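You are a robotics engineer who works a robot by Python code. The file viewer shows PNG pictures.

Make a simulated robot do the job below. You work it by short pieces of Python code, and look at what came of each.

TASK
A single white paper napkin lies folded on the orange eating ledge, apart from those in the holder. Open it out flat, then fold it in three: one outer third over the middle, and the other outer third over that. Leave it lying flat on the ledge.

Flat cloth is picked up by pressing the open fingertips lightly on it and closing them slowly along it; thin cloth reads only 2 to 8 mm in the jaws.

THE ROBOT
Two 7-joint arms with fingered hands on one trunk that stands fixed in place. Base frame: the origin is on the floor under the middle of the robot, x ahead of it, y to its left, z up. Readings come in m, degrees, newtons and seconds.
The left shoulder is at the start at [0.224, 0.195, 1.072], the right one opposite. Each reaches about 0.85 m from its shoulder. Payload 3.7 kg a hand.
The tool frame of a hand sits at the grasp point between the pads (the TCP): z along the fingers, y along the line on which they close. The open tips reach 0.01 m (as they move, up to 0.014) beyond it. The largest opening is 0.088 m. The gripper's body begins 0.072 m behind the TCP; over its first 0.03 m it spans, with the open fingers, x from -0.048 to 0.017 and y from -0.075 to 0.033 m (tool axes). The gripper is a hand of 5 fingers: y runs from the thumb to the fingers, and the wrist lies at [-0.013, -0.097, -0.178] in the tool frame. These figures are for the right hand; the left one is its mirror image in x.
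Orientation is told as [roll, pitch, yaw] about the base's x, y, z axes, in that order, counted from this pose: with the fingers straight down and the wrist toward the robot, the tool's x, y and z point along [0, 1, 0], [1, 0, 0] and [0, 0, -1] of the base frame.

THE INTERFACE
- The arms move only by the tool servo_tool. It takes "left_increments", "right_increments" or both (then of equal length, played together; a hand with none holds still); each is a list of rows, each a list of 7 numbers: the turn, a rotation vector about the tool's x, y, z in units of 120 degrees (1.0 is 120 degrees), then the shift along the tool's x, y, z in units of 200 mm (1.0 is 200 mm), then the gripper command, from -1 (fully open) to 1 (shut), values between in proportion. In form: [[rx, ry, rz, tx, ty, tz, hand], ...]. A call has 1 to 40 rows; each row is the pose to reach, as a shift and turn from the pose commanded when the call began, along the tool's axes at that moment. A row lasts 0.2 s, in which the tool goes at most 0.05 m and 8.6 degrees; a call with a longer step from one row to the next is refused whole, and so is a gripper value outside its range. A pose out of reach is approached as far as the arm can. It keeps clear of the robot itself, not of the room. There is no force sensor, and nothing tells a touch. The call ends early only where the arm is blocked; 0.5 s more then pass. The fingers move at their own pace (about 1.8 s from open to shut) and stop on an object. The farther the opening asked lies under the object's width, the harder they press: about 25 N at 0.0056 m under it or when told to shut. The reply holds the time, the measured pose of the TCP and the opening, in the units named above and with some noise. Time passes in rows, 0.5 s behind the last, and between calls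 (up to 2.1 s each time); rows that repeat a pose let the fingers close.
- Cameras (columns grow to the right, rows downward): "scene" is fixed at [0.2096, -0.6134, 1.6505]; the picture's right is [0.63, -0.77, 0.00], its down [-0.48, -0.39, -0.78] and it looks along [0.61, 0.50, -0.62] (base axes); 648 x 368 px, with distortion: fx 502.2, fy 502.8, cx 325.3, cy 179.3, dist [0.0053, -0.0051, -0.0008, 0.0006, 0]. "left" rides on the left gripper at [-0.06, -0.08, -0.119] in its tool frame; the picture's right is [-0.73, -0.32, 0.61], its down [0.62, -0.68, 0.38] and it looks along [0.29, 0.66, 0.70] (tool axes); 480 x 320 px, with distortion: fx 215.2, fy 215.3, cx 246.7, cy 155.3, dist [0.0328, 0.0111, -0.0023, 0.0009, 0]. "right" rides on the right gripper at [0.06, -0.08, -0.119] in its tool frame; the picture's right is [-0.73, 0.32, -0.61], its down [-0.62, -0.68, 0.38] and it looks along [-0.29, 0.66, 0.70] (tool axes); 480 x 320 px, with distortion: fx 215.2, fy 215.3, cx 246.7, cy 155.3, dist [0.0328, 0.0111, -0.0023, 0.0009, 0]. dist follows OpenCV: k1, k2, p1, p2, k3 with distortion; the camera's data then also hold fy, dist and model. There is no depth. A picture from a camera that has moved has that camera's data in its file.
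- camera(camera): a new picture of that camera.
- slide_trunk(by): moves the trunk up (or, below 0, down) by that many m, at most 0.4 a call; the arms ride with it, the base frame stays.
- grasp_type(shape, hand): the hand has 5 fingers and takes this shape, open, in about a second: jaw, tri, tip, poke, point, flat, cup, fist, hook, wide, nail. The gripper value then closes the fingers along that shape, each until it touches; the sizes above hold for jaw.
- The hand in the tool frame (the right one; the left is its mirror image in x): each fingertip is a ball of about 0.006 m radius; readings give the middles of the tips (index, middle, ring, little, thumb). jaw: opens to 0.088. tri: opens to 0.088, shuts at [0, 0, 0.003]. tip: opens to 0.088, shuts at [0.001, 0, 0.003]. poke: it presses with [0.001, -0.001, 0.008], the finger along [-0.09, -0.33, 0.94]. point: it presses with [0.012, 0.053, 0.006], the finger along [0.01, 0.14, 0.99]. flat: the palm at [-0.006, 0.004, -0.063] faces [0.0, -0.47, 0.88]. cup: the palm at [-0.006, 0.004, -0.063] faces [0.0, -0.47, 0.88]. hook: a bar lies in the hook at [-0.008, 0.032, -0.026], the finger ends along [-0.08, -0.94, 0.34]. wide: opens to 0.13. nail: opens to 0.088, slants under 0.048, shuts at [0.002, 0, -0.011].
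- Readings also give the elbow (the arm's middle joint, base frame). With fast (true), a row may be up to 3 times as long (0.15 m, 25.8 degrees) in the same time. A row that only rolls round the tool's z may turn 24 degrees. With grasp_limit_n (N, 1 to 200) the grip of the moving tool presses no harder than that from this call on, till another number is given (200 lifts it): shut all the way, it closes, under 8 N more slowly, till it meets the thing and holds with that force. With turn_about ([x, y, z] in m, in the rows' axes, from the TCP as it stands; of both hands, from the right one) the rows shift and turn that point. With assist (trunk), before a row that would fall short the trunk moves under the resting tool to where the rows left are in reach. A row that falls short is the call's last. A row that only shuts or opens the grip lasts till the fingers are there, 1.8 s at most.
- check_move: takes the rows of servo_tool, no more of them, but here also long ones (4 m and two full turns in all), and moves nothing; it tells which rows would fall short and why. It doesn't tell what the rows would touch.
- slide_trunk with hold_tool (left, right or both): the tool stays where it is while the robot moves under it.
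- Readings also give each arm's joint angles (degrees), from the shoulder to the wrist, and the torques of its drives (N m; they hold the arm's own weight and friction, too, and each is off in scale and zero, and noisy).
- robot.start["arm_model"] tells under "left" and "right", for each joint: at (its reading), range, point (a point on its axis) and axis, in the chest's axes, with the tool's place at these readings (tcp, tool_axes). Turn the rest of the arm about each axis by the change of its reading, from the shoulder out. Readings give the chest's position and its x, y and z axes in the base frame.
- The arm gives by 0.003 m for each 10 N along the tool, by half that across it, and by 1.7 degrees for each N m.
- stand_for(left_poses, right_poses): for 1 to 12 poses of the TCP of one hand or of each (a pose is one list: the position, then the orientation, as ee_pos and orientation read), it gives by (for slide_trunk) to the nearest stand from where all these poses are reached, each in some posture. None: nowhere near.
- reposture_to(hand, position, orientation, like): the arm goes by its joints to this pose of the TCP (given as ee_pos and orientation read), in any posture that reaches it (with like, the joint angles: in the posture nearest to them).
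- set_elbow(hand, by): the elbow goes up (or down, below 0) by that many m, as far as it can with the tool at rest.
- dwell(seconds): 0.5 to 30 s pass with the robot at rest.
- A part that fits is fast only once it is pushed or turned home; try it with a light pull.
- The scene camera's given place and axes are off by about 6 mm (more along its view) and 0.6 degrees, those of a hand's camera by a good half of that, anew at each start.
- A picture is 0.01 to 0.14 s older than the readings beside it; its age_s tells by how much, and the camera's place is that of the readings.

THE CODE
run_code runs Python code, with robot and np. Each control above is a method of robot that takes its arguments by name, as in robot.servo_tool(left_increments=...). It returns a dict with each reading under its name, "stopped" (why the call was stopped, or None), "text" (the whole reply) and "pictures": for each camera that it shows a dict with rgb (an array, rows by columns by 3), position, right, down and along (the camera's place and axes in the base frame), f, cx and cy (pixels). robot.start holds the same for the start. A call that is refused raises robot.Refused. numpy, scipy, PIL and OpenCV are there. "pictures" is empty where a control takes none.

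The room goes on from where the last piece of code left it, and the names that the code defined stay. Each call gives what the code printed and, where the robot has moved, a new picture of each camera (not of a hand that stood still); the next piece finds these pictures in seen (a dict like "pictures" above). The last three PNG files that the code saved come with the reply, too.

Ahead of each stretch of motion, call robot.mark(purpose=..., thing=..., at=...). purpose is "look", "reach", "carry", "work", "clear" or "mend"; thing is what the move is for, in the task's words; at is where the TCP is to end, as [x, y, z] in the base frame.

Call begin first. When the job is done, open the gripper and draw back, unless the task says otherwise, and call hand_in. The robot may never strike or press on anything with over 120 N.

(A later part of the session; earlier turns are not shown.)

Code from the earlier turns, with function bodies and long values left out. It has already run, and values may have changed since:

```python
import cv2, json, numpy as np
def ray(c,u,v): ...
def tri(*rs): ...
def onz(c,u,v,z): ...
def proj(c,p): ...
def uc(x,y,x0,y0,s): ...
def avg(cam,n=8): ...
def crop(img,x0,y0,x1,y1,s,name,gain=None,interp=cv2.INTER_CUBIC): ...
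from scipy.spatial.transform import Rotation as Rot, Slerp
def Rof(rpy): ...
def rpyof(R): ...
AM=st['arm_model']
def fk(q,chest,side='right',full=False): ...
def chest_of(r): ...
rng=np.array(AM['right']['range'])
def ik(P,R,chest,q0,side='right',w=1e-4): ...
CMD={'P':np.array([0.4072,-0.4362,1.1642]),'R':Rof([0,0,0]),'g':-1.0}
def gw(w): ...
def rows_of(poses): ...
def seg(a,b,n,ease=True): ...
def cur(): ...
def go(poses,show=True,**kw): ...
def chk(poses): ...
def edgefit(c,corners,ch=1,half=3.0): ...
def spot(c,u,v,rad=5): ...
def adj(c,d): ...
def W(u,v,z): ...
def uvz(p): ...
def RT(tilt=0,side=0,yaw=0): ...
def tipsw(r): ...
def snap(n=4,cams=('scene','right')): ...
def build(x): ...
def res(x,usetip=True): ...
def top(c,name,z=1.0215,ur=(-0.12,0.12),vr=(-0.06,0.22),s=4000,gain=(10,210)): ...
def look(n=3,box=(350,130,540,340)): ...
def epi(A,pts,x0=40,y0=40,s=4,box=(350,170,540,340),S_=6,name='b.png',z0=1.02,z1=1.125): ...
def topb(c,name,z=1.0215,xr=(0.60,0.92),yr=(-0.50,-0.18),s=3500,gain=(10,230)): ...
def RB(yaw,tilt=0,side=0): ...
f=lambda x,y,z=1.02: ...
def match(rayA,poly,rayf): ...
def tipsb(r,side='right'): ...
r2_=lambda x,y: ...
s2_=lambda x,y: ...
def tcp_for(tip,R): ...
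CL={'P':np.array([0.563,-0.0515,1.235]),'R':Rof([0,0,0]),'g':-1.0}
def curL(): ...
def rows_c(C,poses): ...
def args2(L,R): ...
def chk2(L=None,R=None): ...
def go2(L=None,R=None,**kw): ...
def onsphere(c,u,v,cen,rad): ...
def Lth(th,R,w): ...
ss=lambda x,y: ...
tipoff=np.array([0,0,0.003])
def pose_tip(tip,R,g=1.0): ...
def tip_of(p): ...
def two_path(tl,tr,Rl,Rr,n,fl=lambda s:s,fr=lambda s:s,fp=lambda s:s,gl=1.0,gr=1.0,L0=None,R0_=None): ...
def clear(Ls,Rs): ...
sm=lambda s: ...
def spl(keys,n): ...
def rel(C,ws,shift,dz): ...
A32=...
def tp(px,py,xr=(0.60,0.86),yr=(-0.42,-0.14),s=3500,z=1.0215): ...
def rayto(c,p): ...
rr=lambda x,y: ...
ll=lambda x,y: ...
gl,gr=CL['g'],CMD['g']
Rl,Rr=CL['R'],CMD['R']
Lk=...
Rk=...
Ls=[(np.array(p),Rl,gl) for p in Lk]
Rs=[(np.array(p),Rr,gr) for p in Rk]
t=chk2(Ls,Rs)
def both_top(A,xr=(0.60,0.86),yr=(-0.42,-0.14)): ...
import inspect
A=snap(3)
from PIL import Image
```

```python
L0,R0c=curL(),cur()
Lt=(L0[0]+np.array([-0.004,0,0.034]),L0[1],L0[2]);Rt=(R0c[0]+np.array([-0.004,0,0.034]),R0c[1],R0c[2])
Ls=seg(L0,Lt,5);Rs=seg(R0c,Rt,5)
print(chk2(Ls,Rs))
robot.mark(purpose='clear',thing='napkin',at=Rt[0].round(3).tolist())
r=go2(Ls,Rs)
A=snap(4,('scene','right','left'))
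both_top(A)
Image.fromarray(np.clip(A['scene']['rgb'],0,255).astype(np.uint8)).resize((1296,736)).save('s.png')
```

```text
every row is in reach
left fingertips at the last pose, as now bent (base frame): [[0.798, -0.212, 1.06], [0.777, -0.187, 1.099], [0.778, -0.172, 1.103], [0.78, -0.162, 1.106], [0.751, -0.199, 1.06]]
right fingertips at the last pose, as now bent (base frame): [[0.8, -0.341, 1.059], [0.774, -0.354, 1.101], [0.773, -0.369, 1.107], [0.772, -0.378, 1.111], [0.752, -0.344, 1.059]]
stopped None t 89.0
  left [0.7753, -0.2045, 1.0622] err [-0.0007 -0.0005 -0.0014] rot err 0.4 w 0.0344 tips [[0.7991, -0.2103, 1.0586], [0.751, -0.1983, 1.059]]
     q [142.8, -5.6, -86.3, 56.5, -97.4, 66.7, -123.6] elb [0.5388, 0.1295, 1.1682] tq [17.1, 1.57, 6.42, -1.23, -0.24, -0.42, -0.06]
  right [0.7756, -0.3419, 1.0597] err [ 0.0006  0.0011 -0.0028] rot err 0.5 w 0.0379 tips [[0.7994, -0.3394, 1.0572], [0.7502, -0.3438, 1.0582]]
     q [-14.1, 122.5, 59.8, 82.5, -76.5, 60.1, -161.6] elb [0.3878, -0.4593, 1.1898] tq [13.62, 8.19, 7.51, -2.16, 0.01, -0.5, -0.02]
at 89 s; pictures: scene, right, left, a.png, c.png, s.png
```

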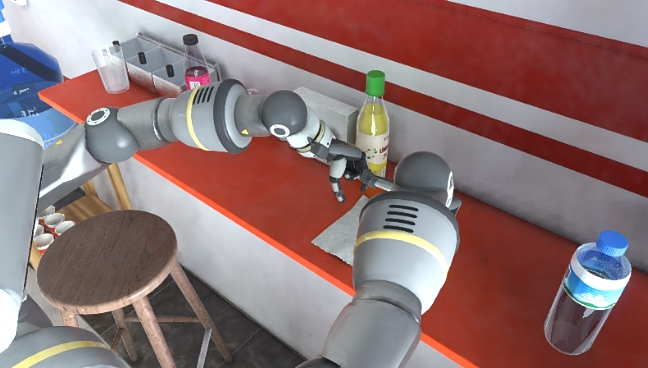

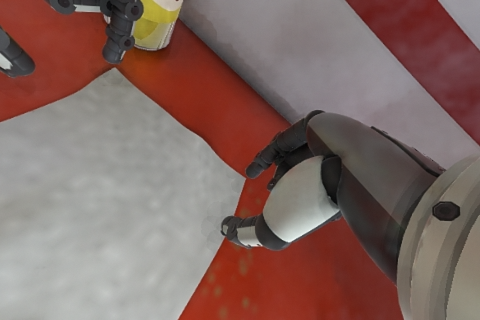

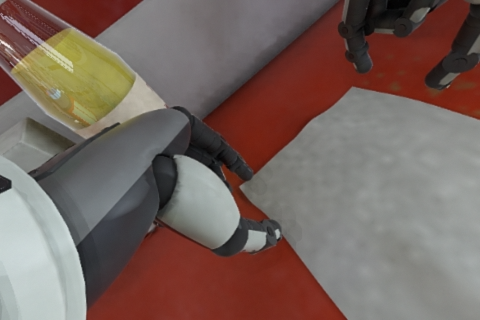

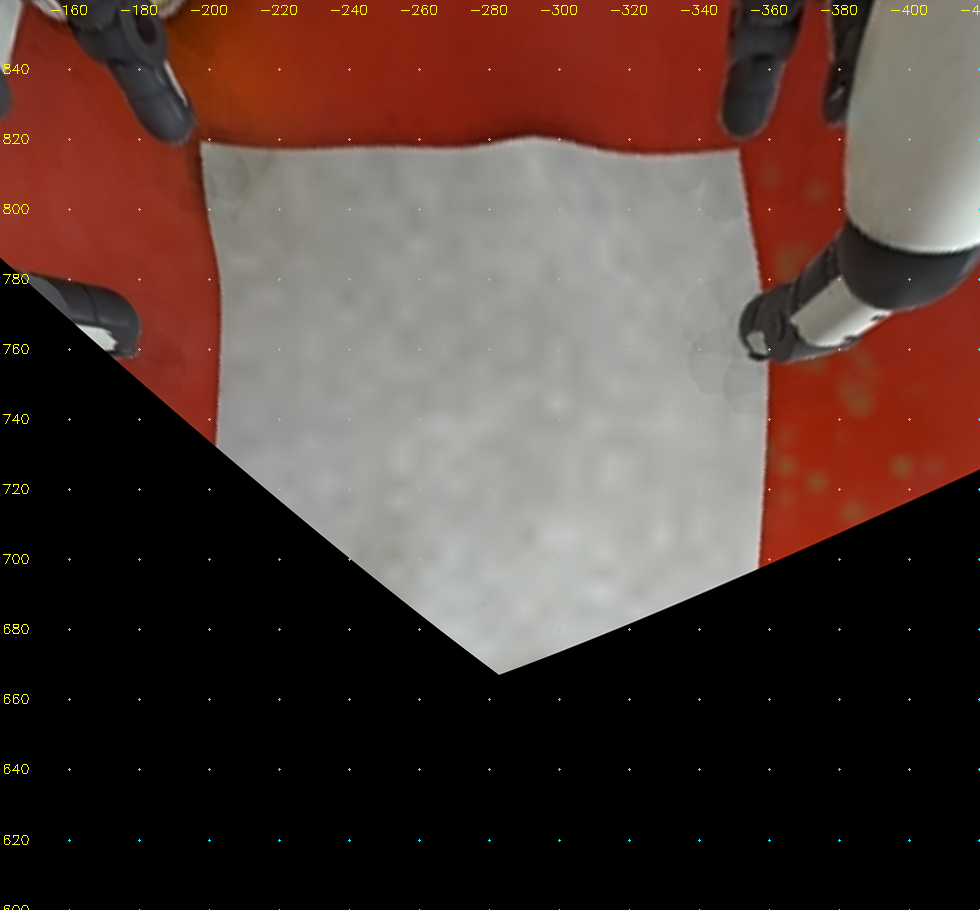

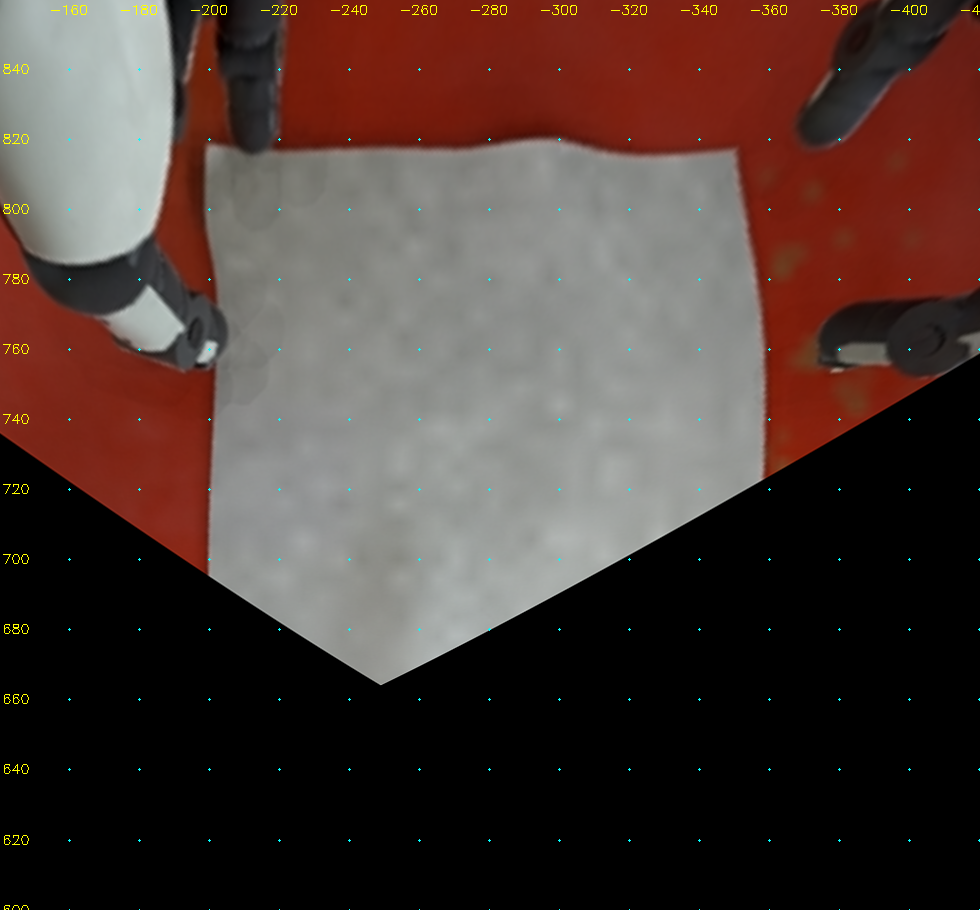

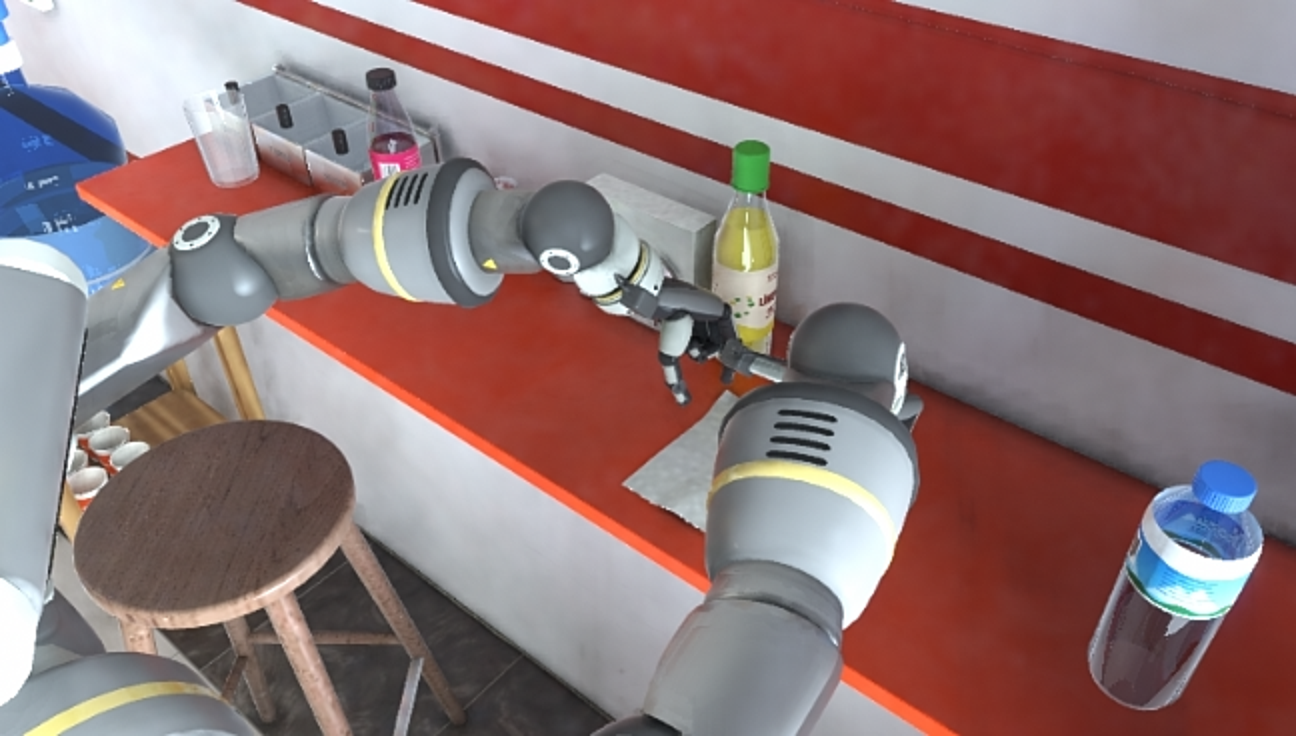

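```python
A=snap(8,('scene','right','left'))
print('FL',tri(rayto(A['right'],tp(201,142)),rayto(A['left'],tp(206,144))))
print('FR',tri(rayto(A['right'],tp(739,150)),rayto(A['left'],tp(738,148))))
print('bump',tri(rayto(A['right'],tp(535,137)),rayto(A['left'],tp(548,139))))
import matplotlib
matplotlib.use('Agg')
import matplotlib.pyplot as plt
def white(c,xr,yr,s=4000,z=1.0215):
    xs=np.arange(xr[0],xr[1],1/s);ys=np.arange(yr[0],yr[1],1/s)
    yy,xx=np.meshgrid(ys,xs);P=np.stack([xx,yy,xx*0+z],-1)
    px=proj(c,P.reshape(-1,3)).reshape(*xx.shape,2).astype(np.float32)
    im=cv2.remap(c['raw'].astype(np.float32),px[...,0],px[...,1],cv2.INTER_CUBIC)
    return xs,ys,im
fig,ax=plt.subplots(3,1,figsize=(12,10))
for k in ('right','left'):
    xs,ys,im=white(A[k],(0.80,0.83),(-0.352,-0.198))
    g=im[...,1]+im[...,2];lo=g[-12:].mean(0);hi=g[:12].mean(0)
    e=xs[0]+((g-lo)/(hi-lo)).sum(0)/4000
    ax[0].plot(ys*1000,e*1000,label=k)
    xs,ys,im=white(A[k],(0.70,0.818),(-0.212,-0.19))
    g=im[...,1]+im[...,2];lo=g[:,-8:].mean(1)[:,None];hi=g[:,:8].mean(1)[:,None]
    e=ys[0]+((g-lo)/(hi-lo)).sum(1)/4000
    ax[1].plot(xs*1000,e*1000)
    xs,ys,im=white(A[k],(0.70,0.818),(-0.366,-0.344))
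    g=im[...,1]+im[...,2];lo=g[:,:8].mean(1)[:,None];hi=g[:,-8:].mean(1)[:,None]
    e=ys[-1]-((g-lo)/(hi-lo)).sum(1)/4000
    ax[2].plot(xs*1000,e*1000)
ax[0].set_ylim(813,823);ax[1].set_ylim(-206,-195);ax[2].set_ylim(-362,-349);ax[0].legend()
for a in ax:a.grid()
plt.savefig('p.png')
topb(A['scene'],'c.png',xr=(0.60,0.86),yr=(-0.42,-0.14),gain=(10,255))
```

```text
FL (array([ 0.8172, -0.199 ,  1.024 ]), [0.0002, 0.0002])
FR (array([ 0.8181, -0.3515,  1.0206]), [0.0002, 0.0002])
bump (array([ 0.8153, -0.2932,  1.0282]), [0.0001, 0.0001])
Traceback (most recent call last):
  File "code71", line 6, in <module>
    import matplotlib
ModuleNotFoundError: No module named 'matplotlib'
at 89 s; pictures: none, as the robot has not moved
```

```python
def white(c,xr,yr,s=4000,z=1.0215):
    xs=np.arange(xr[0],xr[1],1/s);ys=np.arange(yr[0],yr[1],1/s)
    yy,xx=np.meshgrid(ys,xs);P=np.stack([xx,yy,xx*0+z],-1)
    px=proj(c,P.reshape(-1,3)).reshape(*xx.shape,2).astype(np.float32)
    im=cv2.remap(c['raw'].astype(np.float32),px[...,0],px[...,1],cv2.INTER_CUBIC)
    return xs,ys,im
cv=np.full((960,1200,3),255,np.uint8)
def pl(i,x,y,xr,yr,col):
    X=(x-xr[0])/(xr[1]-xr[0])*1180+10;Y=i*320+310-(np.clip(y,*yr)-yr[0])/(yr[1]-yr[0])*300
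    cv2.polylines(cv,[np.stack([X,Y],1).astype(np.int32)],False,col,1)
    for t in np.arange(np.ceil(xr[0]/10)*10,xr[1],10):
        Xt=int((t-xr[0])/(xr[1]-xr[0])*1180+10);cv2.line(cv,(Xt,i*320+10),(Xt,i*320+310),(220,220,220));cv2.putText(cv,'%d'%t,(Xt-15,i*320+318),0,.4,(0,0,0))
for k,col in (('right',(255,0,0)),('left',(0,0,255))):
    xs,ys,im=white(A[k],(0.808,0.828),(-0.352,-0.198))
    g=im[...,1]+im[...,2];lo=g[-12:].mean(0);hi=g[:12].mean(0)
    e=xs[0]+((g-lo)/(hi-lo)).sum(0)/4000
    pl(0,ys*1000,e*1000,(-355,-195),(813,823),col)
    xs,ys,im=white(A[k],(0.70,0.818),(-0.210,-0.192))
    g=im[...,1]+im[...,2];lo=g[:,-8:].mean(1)[:,None];hi=g[:,:8].mean(1)[:,None]
    e=ys[0]+((g-lo)/(hi-lo)).sum(1)/4000
    pl(1,xs*1000,e*1000,(660,820),(-206,-195),col)
    xs,ys,im=white(A[k],(0.70,0.818),(-0.365,-0.346))
    g=im[...,1]+im[...,2];lo=g[:,:8].mean(1)[:,None];hi=g[:,-8:].mean(1)[:,None]
    e=ys[-1]-((g-lo)/(hi-lo)).sum(1)/4000
    pl(2,xs*1000,e*1000,(660,820),(-362,-349),col)
Image.fromarray(cv).save('p.png')
topb(A['scene'],'c.png',xr=(0.60,0.86),yr=(-0.42,-0.14),gain=(10,255))
```

```text
code72:21: RuntimeWarning: invalid value encountered in divide
  e=ys[0]+((g-lo)/(hi-lo)).sum(1)/4000
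code72:11: RuntimeWarning: invalid value encountered in cast
  cv2.polylines(cv,[np.stack([X,Y],1).astype(np.int32)],False,col,1)
code72:25: RuntimeWarning: invalid value encountered in divide
  e=ys[-1]-((g-lo)/(hi-lo)).sum(1)/4000
at 89 s; pictures: p.png, c.png
```

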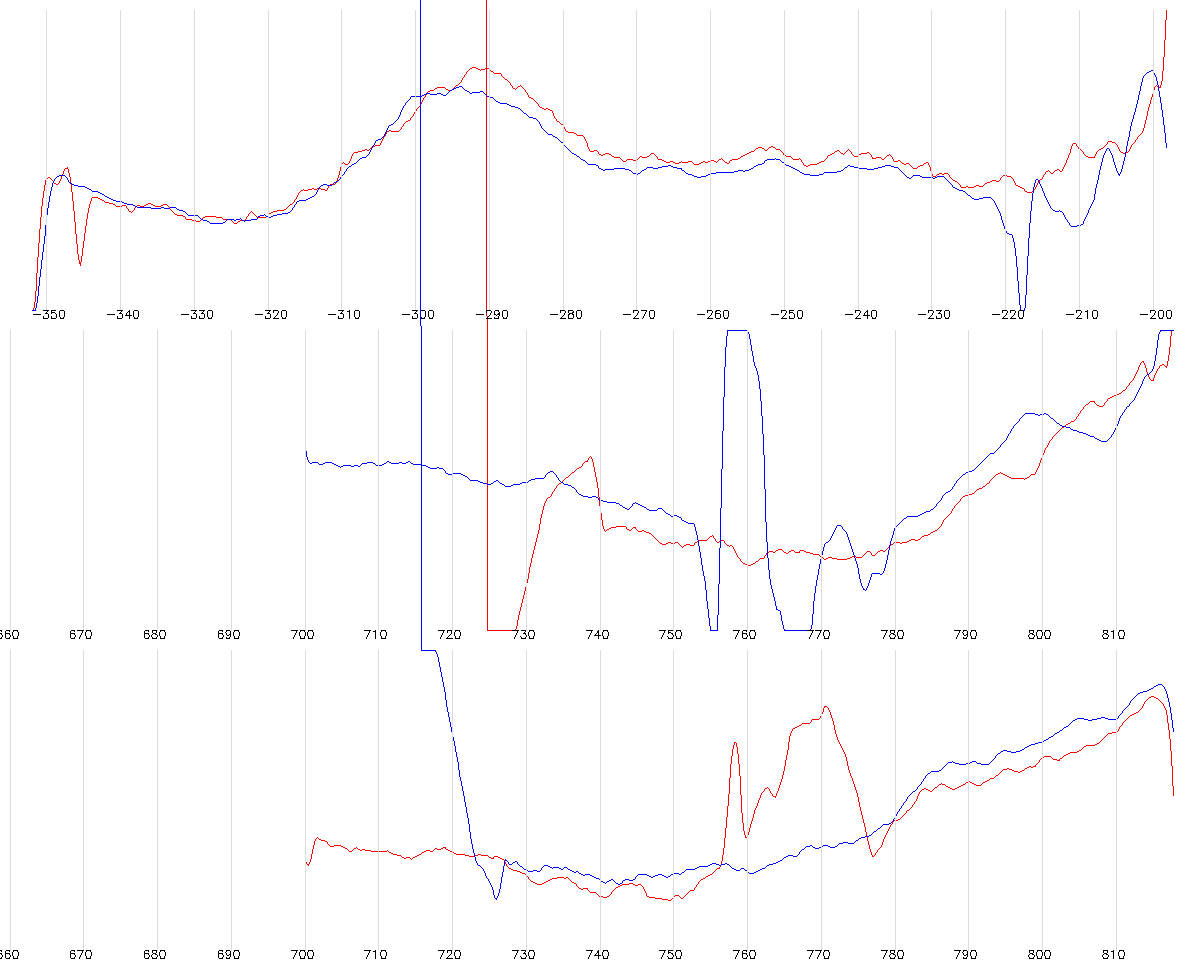

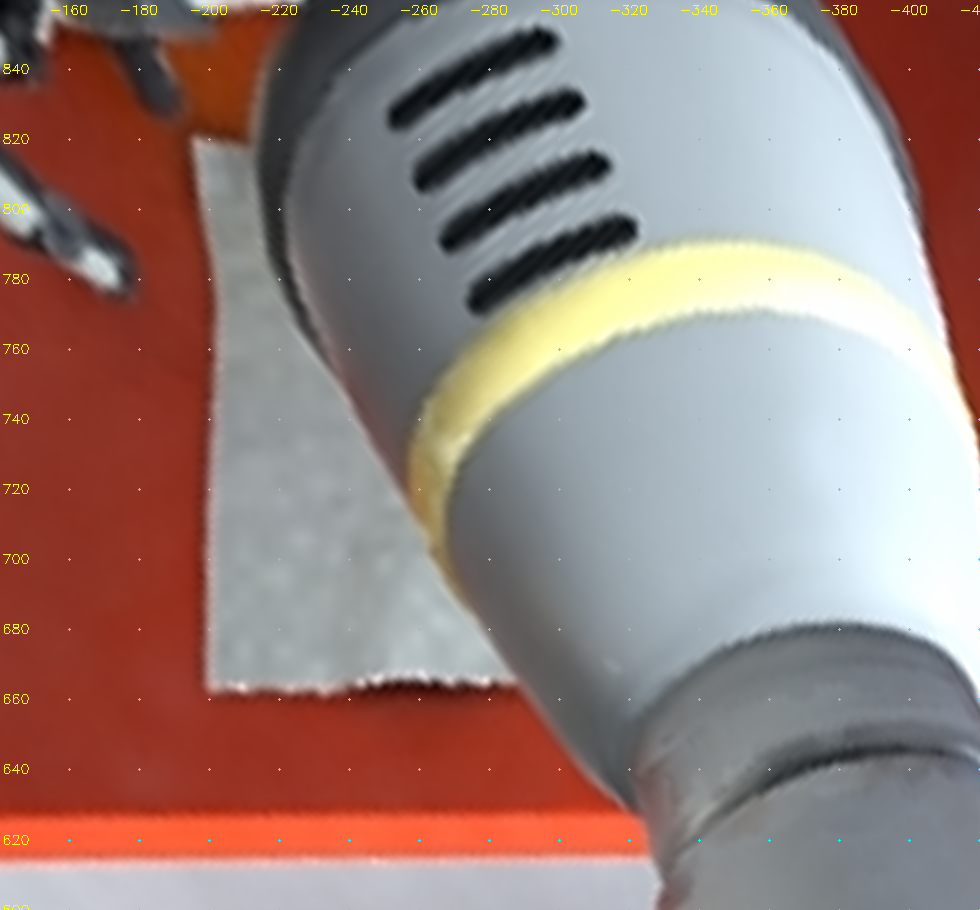

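```python
print(rng); print(AM['left']['range'])
print({k:v for k,v in r.items() if 'chest' in k or 'trunk' in k})
print(tipoff); print(r['right_fingertips'],r['left_fingertips'])
ch=chest_of(r)
for s in ('left','right'):
    P,R,pts=fk(np.array(r[s+'_joint angles']),ch,s,True);print(s,P,[p.round(3).tolist() for p in pts])
```

```text
[[ -66.  170.]
 [ -23.  147.]
 [-147.  147.]
 [   2.  144.]
 [-164.  164.]
 [-115.  115.]
 [-172.  172.]]
[[-66.0, 170.0], [-23.0, 147.0], [-147.0, 147.0], [2.0, 144.0], [-164.0, 164.0], [-115.0, 115.0], [-172.0, 172.0]]
{'trunk travel left (down, up)': [-0.1, 0.316], 'chest position': [0.2079, -0.0005, 1.0839], 'chest axes': [[0.8064, 0.0, -0.5914], [0.0, 1.0, 0.0], [0.5914, 0.0, 0.8064]]}
[0.    0.    0.003]
[[0.0001, 0.0239, 0.0026], [-0.0073, -0.0029, -0.0402], [-0.0211, -0.0044, -0.0472], [-0.03, -0.0069, -0.0524], [0.0003, -0.0255, 0.0015]] [[0.0013, 0.0245, 0.0033], [0.0068, -0.0023, -0.0392], [0.0203, -0.0058, -0.0476], [0.0306, -0.0068, -0.0523], [0.0007, -0.0251, 0.0032]]
left [ 0.7753 -0.2054  1.0617] [[0.224, 0.124, 1.072], [0.224, 0.194, 1.072], [0.319, 0.185, 1.1], [0.538, 0.132, 1.167], [0.607, 0.06, 1.192], [0.697, -0.125, 1.231], [0.726, -0.144, 1.188]]
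right [ 0.7763 -0.3438  1.0599] [[0.224, -0.126, 1.072], [0.224, -0.196, 1.072], [0.265, -0.28, 1.106], [0.388, -0.462, 1.189], [0.488, -0.455, 1.21], [0.682, -0.382, 1.236], [0.715, -0.374, 1.192]]
at 89 s; pictures: none, as the robot has not moved
```

```python
def simq(poses,side,q0,ch):
    out=[];q=np.array(q0,float)
    for p in poses:
        q,e=ik(p[0],p[1],ch,q,side,w=2e-3);out.append((q.copy(),e))
    return out
def trial(yc,t0,t1,sl=-25,sr=15,yl=0,yr=0,verbose=True):
    res={}
    for side,y,sd,yw,c in (('left',yc+0.067,sl,yl,curL()),('right',yc-0.067,sr,yr,cur())):
        ks=[pose_tip((0.66,y,1.03),RB(yw,0,sd)),pose_tip((0.62,y,1.025),RB(yw,t0,sd)),pose_tip((0.665,y,1.066),RB(yw,(t0+t1)/2,sd)),pose_tip((0.709,y,1.033),RB(yw,t1,sd))]
        ps=[];a=c
        for k in ks: ps+=seg(a,k,6,False);a=k
        res[side]=ps
        o=simq(ps,side,r[side+'_joint angles'],ch)
        if verbose:
            for i in (5,11,17,23):
                pts=fk(o[i][0],ch,side,True)[2]
                print(side,i,o[i][0].round(0),'e %.4f'%o[i][1],'elb',pts[3].round(3),'wr',pts[5].round(3))
    print(yc,t0,t1,chk2(res['left'],res['right'])[:400].split('fingertips')[0],min(clear(res['left'],res['right'])))
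    return res
for yc in (-0.279,-0.2,-0.12):
    trial(yc,-45,40)
```

```text
left 5 [ 144.    3.  -89.   94. -112.   72.  -74.] e 0.0000 elb [0.542 0.184 1.176] wr [ 0.563 -0.124  1.189]
left 11 [ 149.   -4. -106.  117. -160.   93.  -47.] e 0.0000 elb [0.532 0.144 1.191] wr [ 0.439 -0.124  1.069]
left 17 [ 146.    3.  -85.   92. -112.   74.  -77.] e 0.0000 elb [0.538 0.182 1.185] wr [ 0.561 -0.124  1.22 ]
left 23 [ 136.  -12.  -75.   41.  -82.   90. -109.] e 0.0000 elb [0.537 0.097 1.135] wr [ 0.737 -0.124  1.217]
right 5 [  -5.   99.   59.  109.  -84.   65. -146.] e 0.0000 elb [ 0.288 -0.52   1.122] wr [ 0.563 -0.405  1.201]
right 11 [  -3.   64.   54.  136. -124.   32. -144.] e 0.0000 elb [ 0.161 -0.506  0.966] wr [ 0.43  -0.405  1.078]
right 17 [  -2.  101.   60.  107.  -82.   66. -147.] e 0.0000 elb [ 0.291 -0.517  1.134] wr [ 0.561 -0.405  1.233]
right 23 [ -21.  133.   58.   61.  -56.   95. -161.] e 0.0000 elb [ 0.439 -0.422  1.191] wr [ 0.745 -0.405  1.227]
-0.279 -45 40 every row is in reach
left  0.094
left 5 [ 143.   17.  -88.  107. -112.   72.  -75.] e 0.0000 elb [0.536 0.262 1.17 ] wr [ 0.563 -0.045  1.189]
left 11 [ 149.   10. -108.  131. -164.   93.  -48.] e 0.0000 elb [0.535 0.222 1.191] wr [ 0.439 -0.045  1.069]
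left 17 [ 149.   17.  -89.  105. -109.   71.  -77.] e 0.0000 elb [0.527 0.261 1.197] wr [ 0.561 -0.045  1.22 ]
left 23 [ 137.    4.  -81.   60.  -74.   87. -106.] e 0.0000 elb [0.551 0.189 1.141] wr [ 0.737 -0.045  1.217]
right 5 [  -5.  107.   58.  117.  -88.   61. -130.] e 0.0000 elb [ 0.317 -0.506  1.153] wr [ 0.563 -0.326  1.201]
right 11 [  -4.   76.   48.  144. -150.   36. -111.] e 0.0093 elb [ 0.203 -0.524  1.016] wr [ 0.438 -0.335  1.079]
right 17 [  -0.  109.   57.  115.  -85.   62. -131.] e 0.0000 elb [ 0.316 -0.502  1.168] wr [ 0.561 -0.326  1.233]
right 23 [ -20.  137.   58.   70.  -53.   90. -150.] e 0.0000 elb [ 0.448 -0.406  1.204] wr [ 0.745 -0.326  1.227]
-0.2 -45 40 right hand would fall short: row 12 (row 12: joint 4 at its end (1 is at the shoulder); short by 0.006 m and 6.0 degrees; another posture of the arm reaches the last pose; with assist the robot looks for a place from which the rows are in reach)
left  0.094
left 5 [ 143.   31.  -87.  116. -110.   71.  -80.] e 0.0000 elb [0.513 0.338 1.159] wr [0.563 0.035 1.189]
left 11 [ 170.   14. -128.  142. -164.   84.  -27.] e 0.0013 elb [0.474 0.251 1.286] wr [0.439 0.034 1.07 ]
left 17 [ 168.   27. -111.  114.  -98.   51.  -77.] e 0.0000 elb [0.46  0.322 1.271] wr [0.561 0.035 1.22 ]
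left 23 [ 149.   17. -101.   71.  -56.   77. -113.] e 0.0000 elb [0.529 0.262 1.191] wr [0.737 0.035 1.217]
right 5 [  -7.  118.   59.  121.  -92.   58. -114.] e 0.0000 elb [ 0.358 -0.477  1.193] wr [ 0.563 -0.246  1.201]
right 11 [ -16.   97.   55.  144. -164.   42.  -85.] e 0.0367 elb [ 0.287 -0.523  1.098] wr [ 0.468 -0.273  1.088]
right 17 [  -2.  119.   59.  119.  -89.   58. -116.] e 0.0000 elb [ 0.352 -0.473  1.208] wr [ 0.561 -0.246  1.233]
right 23 [ -21.  142.   62.   75.  -53.   86. -140.] e 0.0000 elb [ 0.467 -0.379  1.21 ] wr [ 0.745 -0.246  1.227]
-0.12 -45 40 right hand would fall short: row 11, 12, 13 (row 11: joint 4 at its end (1 is at the shoulder); short by 0.01 m and 9.0 degrees; the last pose is in reach with the trunk moved by -0.05 m; with assist the robot looks for a place from which the rows are in reach)
left  0.094
at 89 s; pictures: scene
```

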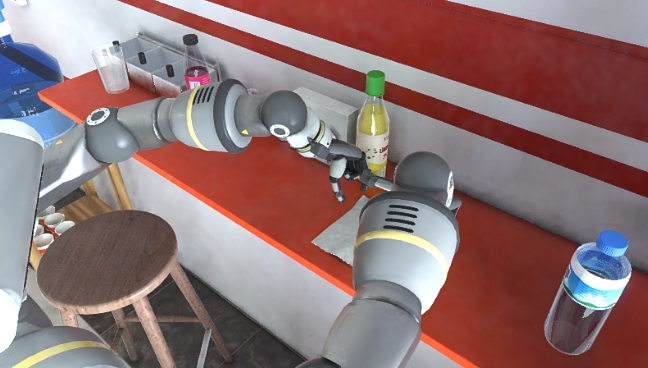

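```python
def chks(t): return t.split('fingertips at')[0][:420]
def spin(side,y0,y1,c0,c1,tilt=0,sd=0,n=12):
    c=cur() if side=='right' else curL()
    st=pose_tip((*c0,1.028),RB(y0,tilt,sd),c[2])
    ps=seg(c,st,6,False)
    for i in range(1,n+1):
        s=i/n;ps.append(pose_tip((c0[0]*(1-s)+c1[0]*s,c0[1]*(1-s)+c1[1]*s,1.028),RB(y0*(1-s)+y1*s,tilt,sd),c[2]))
    o=simq(ps,side,r[side+'_joint angles'],ch)
    for i in (5,8,11,14,17):
        pts=fk(o[i][0],ch,side,True)[2]
        print('  ',side,i,o[i][0].round(0),'e %.4f'%o[i][1],'elb',pts[3].round(3),'wr',pts[5].round(3))
    print(side,y0,y1,chks(chk2(None,ps) if side=='right' else chk2(ps,None)))
spin('right',10,-170,(0.735,-0.30),(0.66,-0.28))
spin('right',90,-90,(0.735,-0.30),(0.66,-0.28))
spin('right',45,-135,(0.735,-0.30),(0.66,-0.28))
spin('left',-90,90,(0.735,-0.25),(0.66,-0.2))
spin('left',-135,45,(0.735,-0.25),(0.66,-0.25))
```

```text
right 5 [ -11.  119.   57.  100.  -86.   59. -153.] e 0.0000 elb [ 0.37  -0.474  1.185] wr [ 0.642 -0.329  1.209]
   right 8 [  -6.  128.   52.  107. -100.   79.  -96.] e 0.0000 elb [ 0.389 -0.443  1.224] wr [ 0.63  -0.25   1.209]
   right 11 [ -9. 141.  50.  98. -88. 100. -56.] e 0.0000 elb [ 0.43  -0.388  1.252] wr [ 0.668 -0.197  1.209]
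   right 14 [-14. 147.  50.  84. -68. 115. -21.] e 0.0008 elb [ 0.46  -0.358  1.244] wr [ 0.723 -0.199  1.209]
   right 17 [-14. 147.  43.  75. -42. 115.  16.] e 0.0047 elb [ 0.46  -0.36   1.242] wr [ 0.748 -0.252  1.209]
right 10 -170 right hand would fall short: row 10, 11, 12, 13, 14, 15, 16, 17, 18 (row 10: the arm would meet the other arm; short by 0.002 m and 5.0 degrees; another posture of the arm reaches the last pose; with assist the robot looks for a place from which the rows are in reach)
right 
   right 5 [  -5.  147.    7.   67. -164.  -78. -109.] e 0.0332 elb [ 0.433 -0.374  1.263] wr [ 0.728 -0.428  1.19 ]
   right 8 [  13.  147.   -2.   94. -164.  -41.  -77.] e 0.0220 elb [ 0.363 -0.378  1.315] wr [ 0.646 -0.392  1.193]
   right 11 [  24.  147.   -8.  116. -164.   -4.  -47.] e 0.0596 elb [ 0.312 -0.38   1.336] wr [ 0.567 -0.353  1.164]
   right 14 [ 15. 147.  22. 113. -84.  62. -81.] e 0.0000 elb [ 0.354 -0.367  1.327] wr [ 0.601 -0.225  1.209]
   right 17 [  1. 147.  38. 103. -76.  96. -45.] e 0.0000 elb [ 0.41  -0.362  1.294] wr [ 0.647 -0.183  1.209]
right 90 -90 right hand would fall short: row 1, 2, 3, 4, 5, 6, 7, 8, 9, 10, 18 (row 1: joint 7 at its end (1 is at the shoulder); short by 0.002 m and 3.0 degrees; the last pose is in reach with the trunk moved by -0.05 m; with assist the robot looks for a place from which the rows are in reach)
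right 
   right 5 [ -43.  115.   99.  102.  -90.   70. -172.] e 0.0625 elb [ 0.387 -0.485  1.108] wr [ 0.635 -0.327  1.204]
   right 8 [ -45.  115.  103.  106. -105.   81. -139.] e 0.0000 elb [ 0.389 -0.484  1.104] wr [ 0.619 -0.308  1.209]
   right 11 [ -42.  124.  100.  109. -116.  109.  -92.] e 0.0000 elb [ 0.429 -0.455  1.119] wr [ 0.62  -0.23   1.209]
   right 14 [-19. 137.  66.  99. -91. 115. -46.] e 0.0000 elb [ 0.446 -0.404  1.21 ] wr [ 0.666 -0.188  1.209]
   right 17 [-12. 147.  47.  85. -61. 115. -11.] e 0.0012 elb [ 0.455 -0.358  1.251] wr [ 0.718 -0.203  1.209]
right 45 -135 right hand would fall short: row 3, 4, 5, 6, 7, 13, 14, 15, 16, 17, 18 (row 3: joint 7 at its end (1 is at the shoulder); short by 0.012 m and 7.0 degrees; the last pose is in reach with the trunk moved by 0.1 m; with assist the robot looks for a place from which the rows are in reach)
right 
   left 5 [ 140.   -2.  -89.   74.  -90.   51. -172.] e 0.0888 elb [0.546 0.154 1.153] wr [ 0.647 -0.136  1.185]
   left 8 [ 140.   -8.  -85.   64.  -97.   66. -150.] e 0.0000 elb [0.539 0.12  1.155] wr [ 0.657 -0.16   1.209]
   left 11 [ 148.  -14.  -92.   65. -104.   85. -100.] e 0.0000 elb [0.518 0.084 1.187] wr [ 0.601 -0.212  1.209]
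   left 14 [ 147.  -23.  -90.   54. -104.  110.  -66.] e 0.0130 elb [0.5   0.037 1.174] wr [ 0.595 -0.255  1.209]
   left 17 [ 153.  -23. -102.   49.  -73.  115.  -25.] e 0.0445 elb [0.491 0.037 1.198] wr [ 0.62  -0.243  1.214]
left -90 90 left hand would fall short: row 4, 5, 6, 7, 8, 15, 16, 17, 18 (row 4: joint 7 at its end (1 is at the shoulder); short by 0.01 m and 11.0 degrees; no clear posture reaches the last pose from here; it does with the tool turned by [-30.0, 0.0, 0.0] degrees about the base axes; with assist the robot looks for a place from which the rows are in reach)
left 
   left 5 [ 152.  -23. -143.   27. -164.  -82.  -99.] e 0.0590 elb [0.505 0.048 1.178] wr [ 0.758 -0.128  1.198]
   left 8 [ 161.  -23. -145.   42. -164.  -59.  -61.] e 0.0069 elb [0.485 0.049 1.222] wr [ 0.725 -0.145  1.206]
   left 11 [ 170.  -23. -147.   60. -164.  -36.  -24.] e 0.0498 elb [0.458 0.05  1.261] wr [ 0.685 -0.147  1.189]
   left 14 [ 170.  -22. -147.   67. -164.  -26.   11.] e 0.1394 elb [0.46  0.055 1.263] wr [ 0.676 -0.137  1.154]
   left 17 [ 170.  -23. -147.   64. -164.  -50.   66.] e 0.2098 elb [0.458 0.05  1.261] wr [ 0.678 -0.146  1.168]
left -135 45 left hand would fall short: row 2, 3, 4, 5, 6, 7, 8, 9, 10, 11, 16, 17, 18 (row 2: joint 7 at its end (1 is at the shoulder); short by 0.002 m and 3.0 degrees; no clear posture reaches the last pose from here; it does with the tool turned by [-21.0, -21.0, 0.0] degrees about the base axes; with assist the robot looks for a place from which the rows are in reach)
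left
at 89 s; pictures: scene
```

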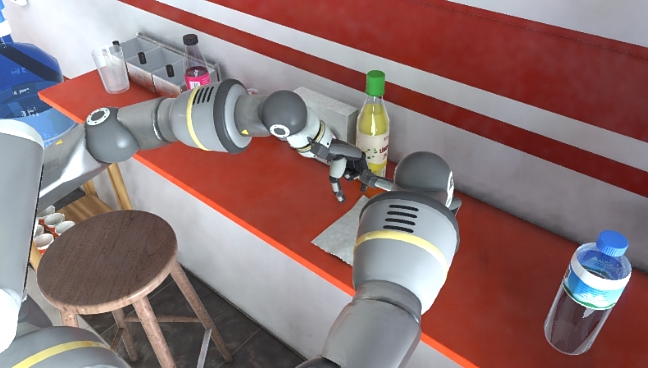

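```python
RL0=RB(0,0,-22);RR0=RB(0,0,12);g36=gw(0.036)
Lt=pose_tip((0.718,-0.2135,1.0264),RL0,g36);Rt=pose_tip((0.718,-0.345,1.0258),RR0,g36)
def arcpath(c,keys,Rend,n,g0=None,g1=None,fr=lambda s:s,fg=lambda s:s):
    pts=spl([tip_of(c)]+[np.array(k) for k in keys],n)
    sl=Slerp([0,1],Rot.from_matrix([c[1],Rend]));g0=c[2] if g0 is None else g0;g1=g0 if g1 is None else g1
    return [pose_tip(p,sl(float(np.clip(fr((i+1)/n),0,1))).as_matrix(),g0+(g1-g0)*float(np.clip(fg((i+1)/n),0,1))) for i,p in enumerate(pts)]
Ls=arcpath(curL(),[(0.735,-0.212,1.048),(0.720,-0.2135,1.034),tip_of(Lt)],RL0,8,fr=lambda s:s*1.4)
Rs=arcpath(cur(),[(0.735,-0.344,1.048),(0.720,-0.345,1.034),tip_of(Rt)],RR0,8,fr=lambda s:s*1.4)
print([tip_of(p).round(4).tolist() for p in Rs]);print(chks(chk2(Ls,Rs)),clear(Ls,Rs))
robot.mark(purpose='reach',thing='napkin',at=Rt[0].round(3).tolist())
r=go2(Ls,Rs)
A=snap(4,('scene','right','left'))
both_top(A,xr=(0.58,0.84))
```

```text
[[0.7693, -0.3428, 1.0585], [0.7613, -0.343, 1.057], [0.7515, -0.3433, 1.0546], [0.7409, -0.3437, 1.0508], [0.7306, -0.3443, 1.0454], [0.7228, -0.3448, 1.0386], [0.7191, -0.345, 1.0315], [0.718, -0.345, 1.0258]]
every row is in reach
left  [np.float64(0.091), np.float64(0.09), np.float64(0.089), np.float64(0.088), np.float64(0.088), np.float64(0.088), np.float64(0.088), np.float64(0.088)]
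stopped None t 91.0
  left [0.7165, -0.2116, 1.0305] err [-0.0015  0.0008  0.0013] rot err 0.3 w 0.0344 tips [[0.7404, -0.2131, 1.0281], [0.6931, -0.2133, 1.0274]]
     q [144.7, -0.2, -92.2, 80.1, -107.6, 67.2, -85.2] elb [0.5428, 0.1636, 1.175] tq [13.7, 1.75, 6.58, -1.54, -0.14, -0.11, -0.12]
  right [0.7189, -0.3464, 1.0291] err [ 0.0009 -0.0008  0.0004] rot err 0.2 w 0.0381 tips [[0.7428, -0.3458, 1.0267], [0.6934, -0.3458, 1.0276]]
     q [-8.9, 110.1, 56.3, 98.6, -81.7, 58.6, -149.3] elb [0.3324, -0.4976, 1.1574] tq [9.0, 9.92, 6.25, -1.45, 0.13, -0.26, -0.09]
at 91 s; pictures: scene, right, left, a.png, c.png
```

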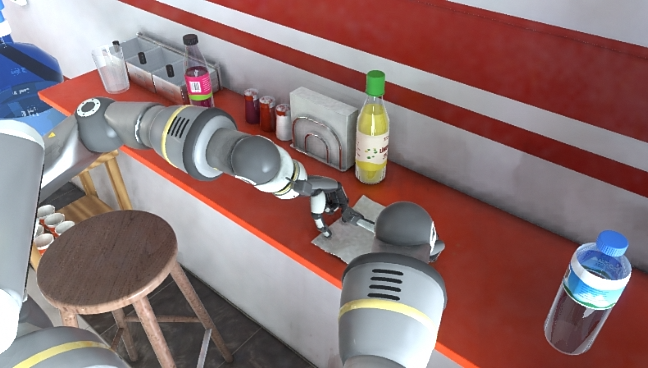

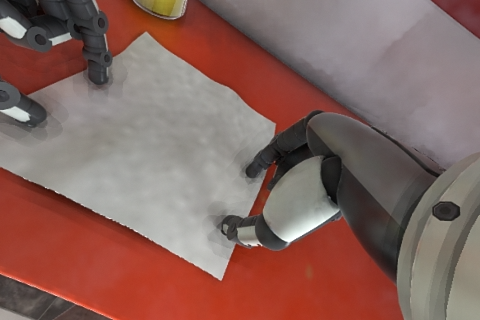

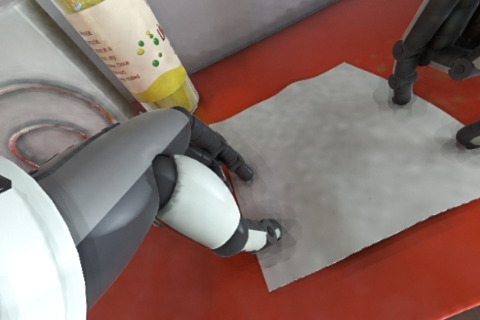

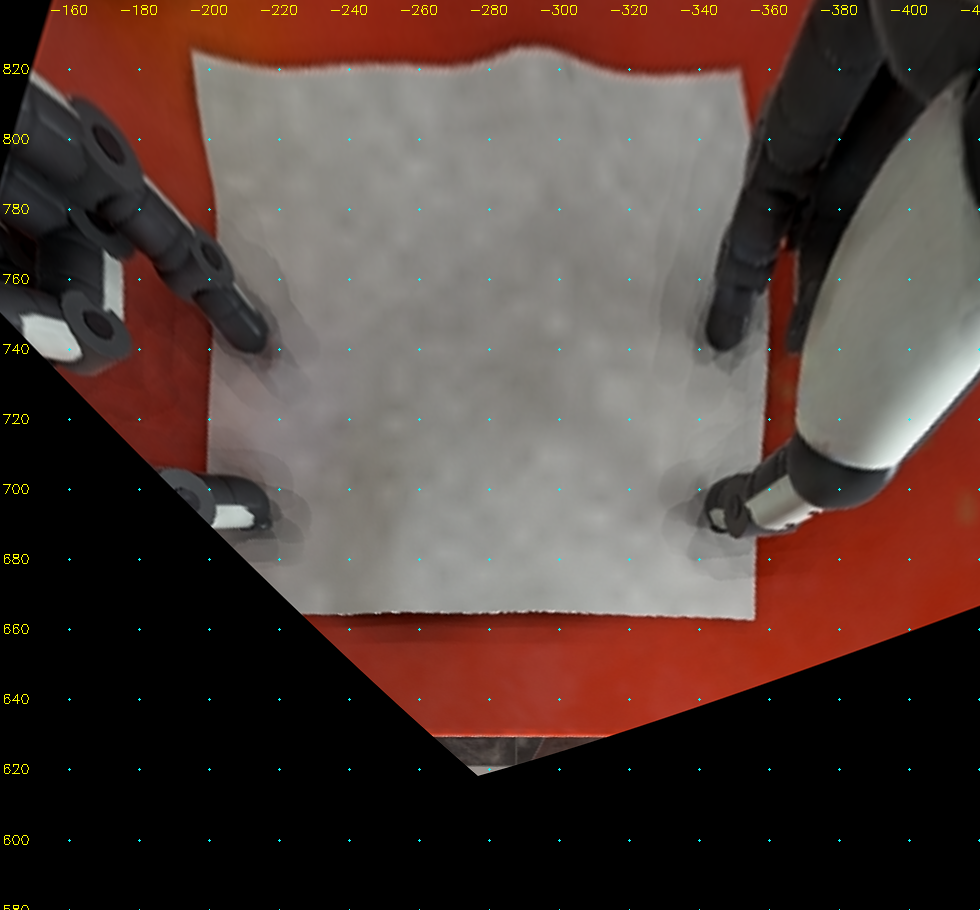

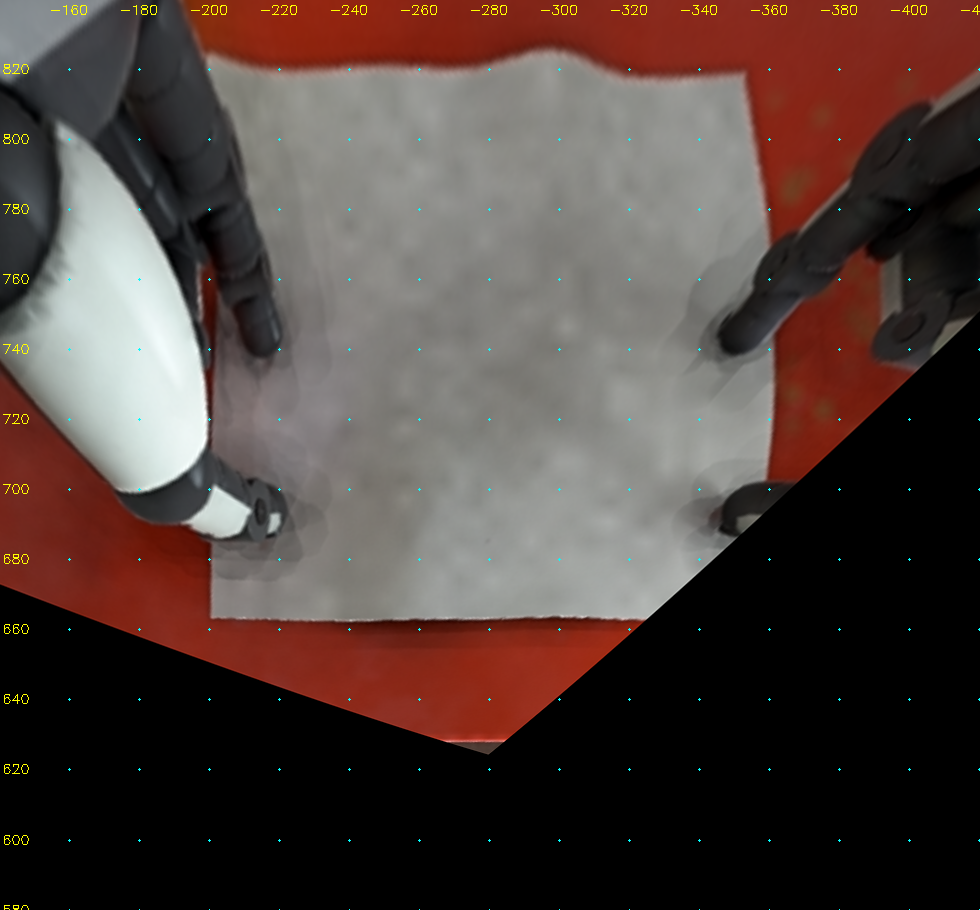

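```python
L0,R0c=curL(),cur()
Lt=(L0[0]+np.array([-0.053,0.0008,-0.0002]),L0[1],L0[2]);Rt=(R0c[0]+np.array([-0.053,-0.0006,0.0]),R0c[1],R0c[2])
Ls=seg(L0,Lt,8);Rs=seg(R0c,Rt,8)
print(chks(chk2(Ls,Rs)))
robot.mark(purpose='work',thing='napkin',at=Rt[0].round(3).tolist())
r=go2(Ls,Rs)
A=snap(4,('scene','right','left'))
XR=(0.56,0.82)
both_top(A,xr=XR)
```

```text
every row is in reach
left 
stopped None t 93.1
  left [0.6642, -0.2117, 1.0313] err [-0.0008 -0.0001  0.0023] rot err 0.3 w 0.0349 tips [[0.6879, -0.2131, 1.0273], [0.6408, -0.2134, 1.0283]]
     q [146.8, 1.6, -91.4, 91.6, -109.1, 71.1, -75.7] elb [0.5368, 0.1716, 1.1865] tq [13.26, 0.83, 6.09, -1.32, 0.28, 0.22, -0.23]
  right [0.6653, -0.346, 1.0313] err [0.0003 0.0002 0.0026] rot err 0.3 w 0.0254 tips [[0.6847, -0.3444, 1.029], [0.6487, -0.3462, 1.0289]]
     q [-2.7, 101.1, 55.8, 109.3, -85.6, 64.3, -145.9] elb [0.2923, -0.5173, 1.1298] tq [7.64, 9.87, 6.0, -0.83, 0.08, 0.23, -0.1]
at 93 s; pictures: scene, right, left, a.png, c.png
```

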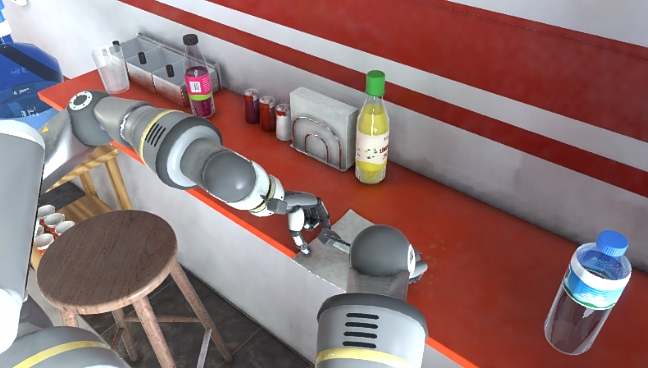

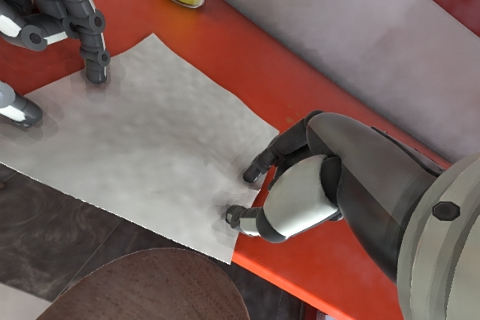

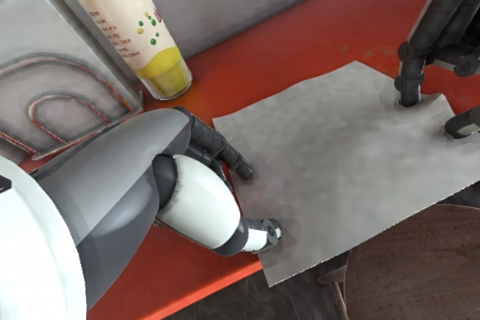

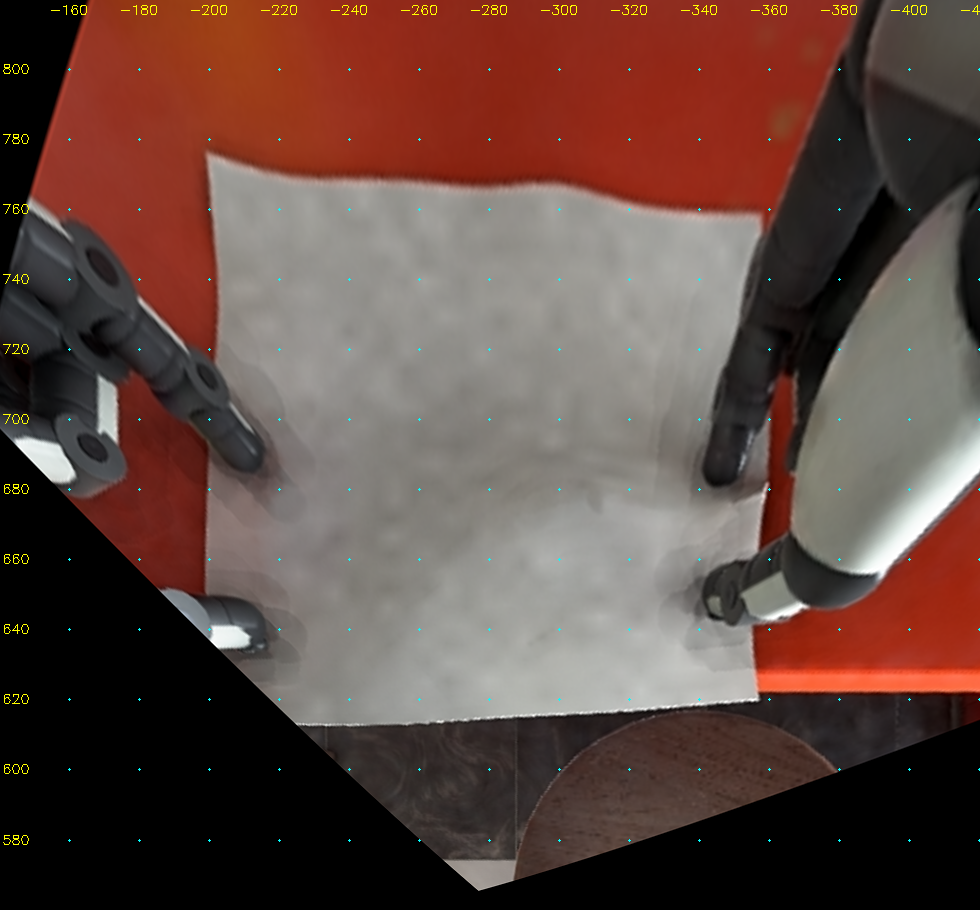

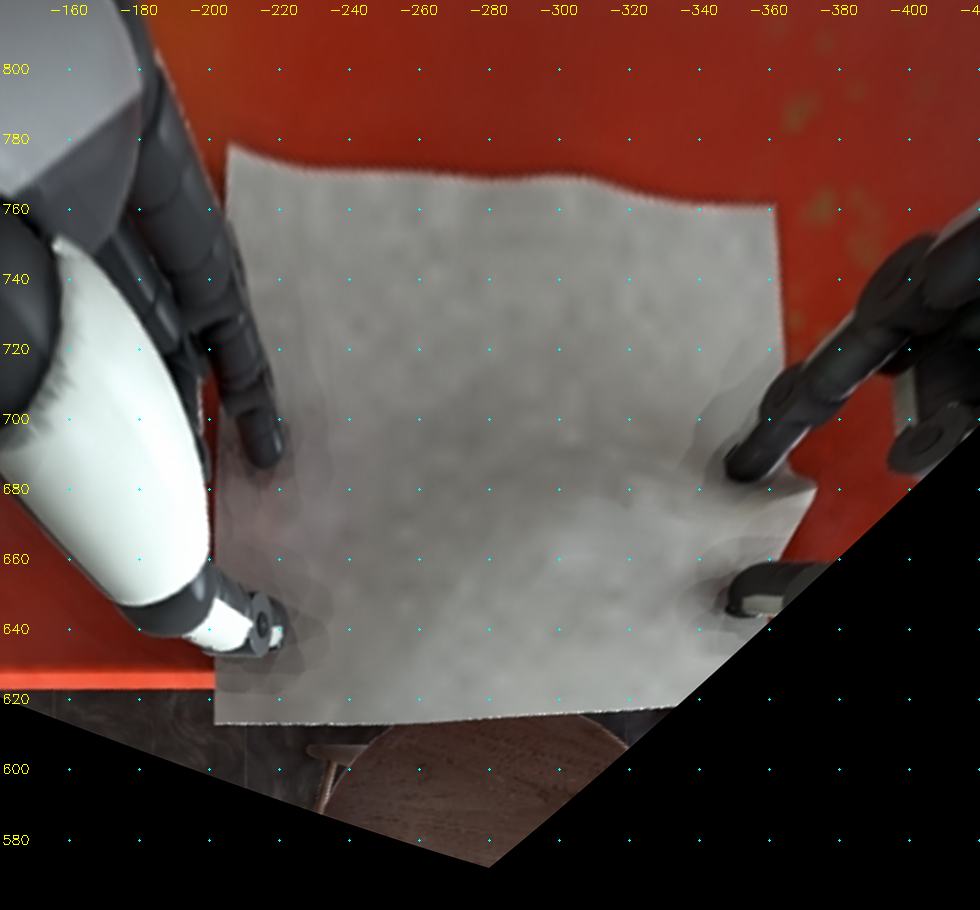

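```python
R0c=cur()
Rt=(R0c[0]+np.array([-0.001,0,0.0012]),R0c[1],gw(0.041))
Rs=seg(R0c,Rt,3);Rs=[(p[0],p[1],gw(0.041)) for p in Rs]
robot.mark(purpose='mend',thing='napkin',at=Rt[0].round(3).tolist())
r=go2(None,Rs)
A=snap(4,('scene','right','left'))
both_top(A,xr=XR)
rr=robot.camera(camera='right');print([k for k in rr.keys()])
```

```text
stopped None t 94.8
  left [0.6639, -0.2118, 1.0313] err [-0.0011 -0.0002  0.0023] rot err 0.2 w 0.0356 tips [[0.6876, -0.2132, 1.0273], [0.6394, -0.2134, 1.0295]]
     q [146.8, 1.6, -91.4, 91.6, -109.0, 71.1, -75.7] elb [0.5368, 0.1716, 1.1865] tq [12.7, 0.8, 5.99, -0.97, -0.06, 0.11, -0.11]
  right [0.663, -0.3469, 1.031] err [-0.001  -0.0007  0.0011] rot err 0.1 w 0.0436 tips [[0.6898, -0.3463, 1.0281], [0.6339, -0.3473, 1.0282]]
     q [-2.5, 101.1, 55.8, 109.5, -85.5, 64.7, -145.7] elb [0.2923, -0.5173, 1.1298] tq [8.07, 11.09, 6.62, -1.18, 0.11, -0.09, -0.11]
['stopped', 'text', 'taken', 'pictures']
at 95 s; pictures: scene, right, a.png, c.png
```

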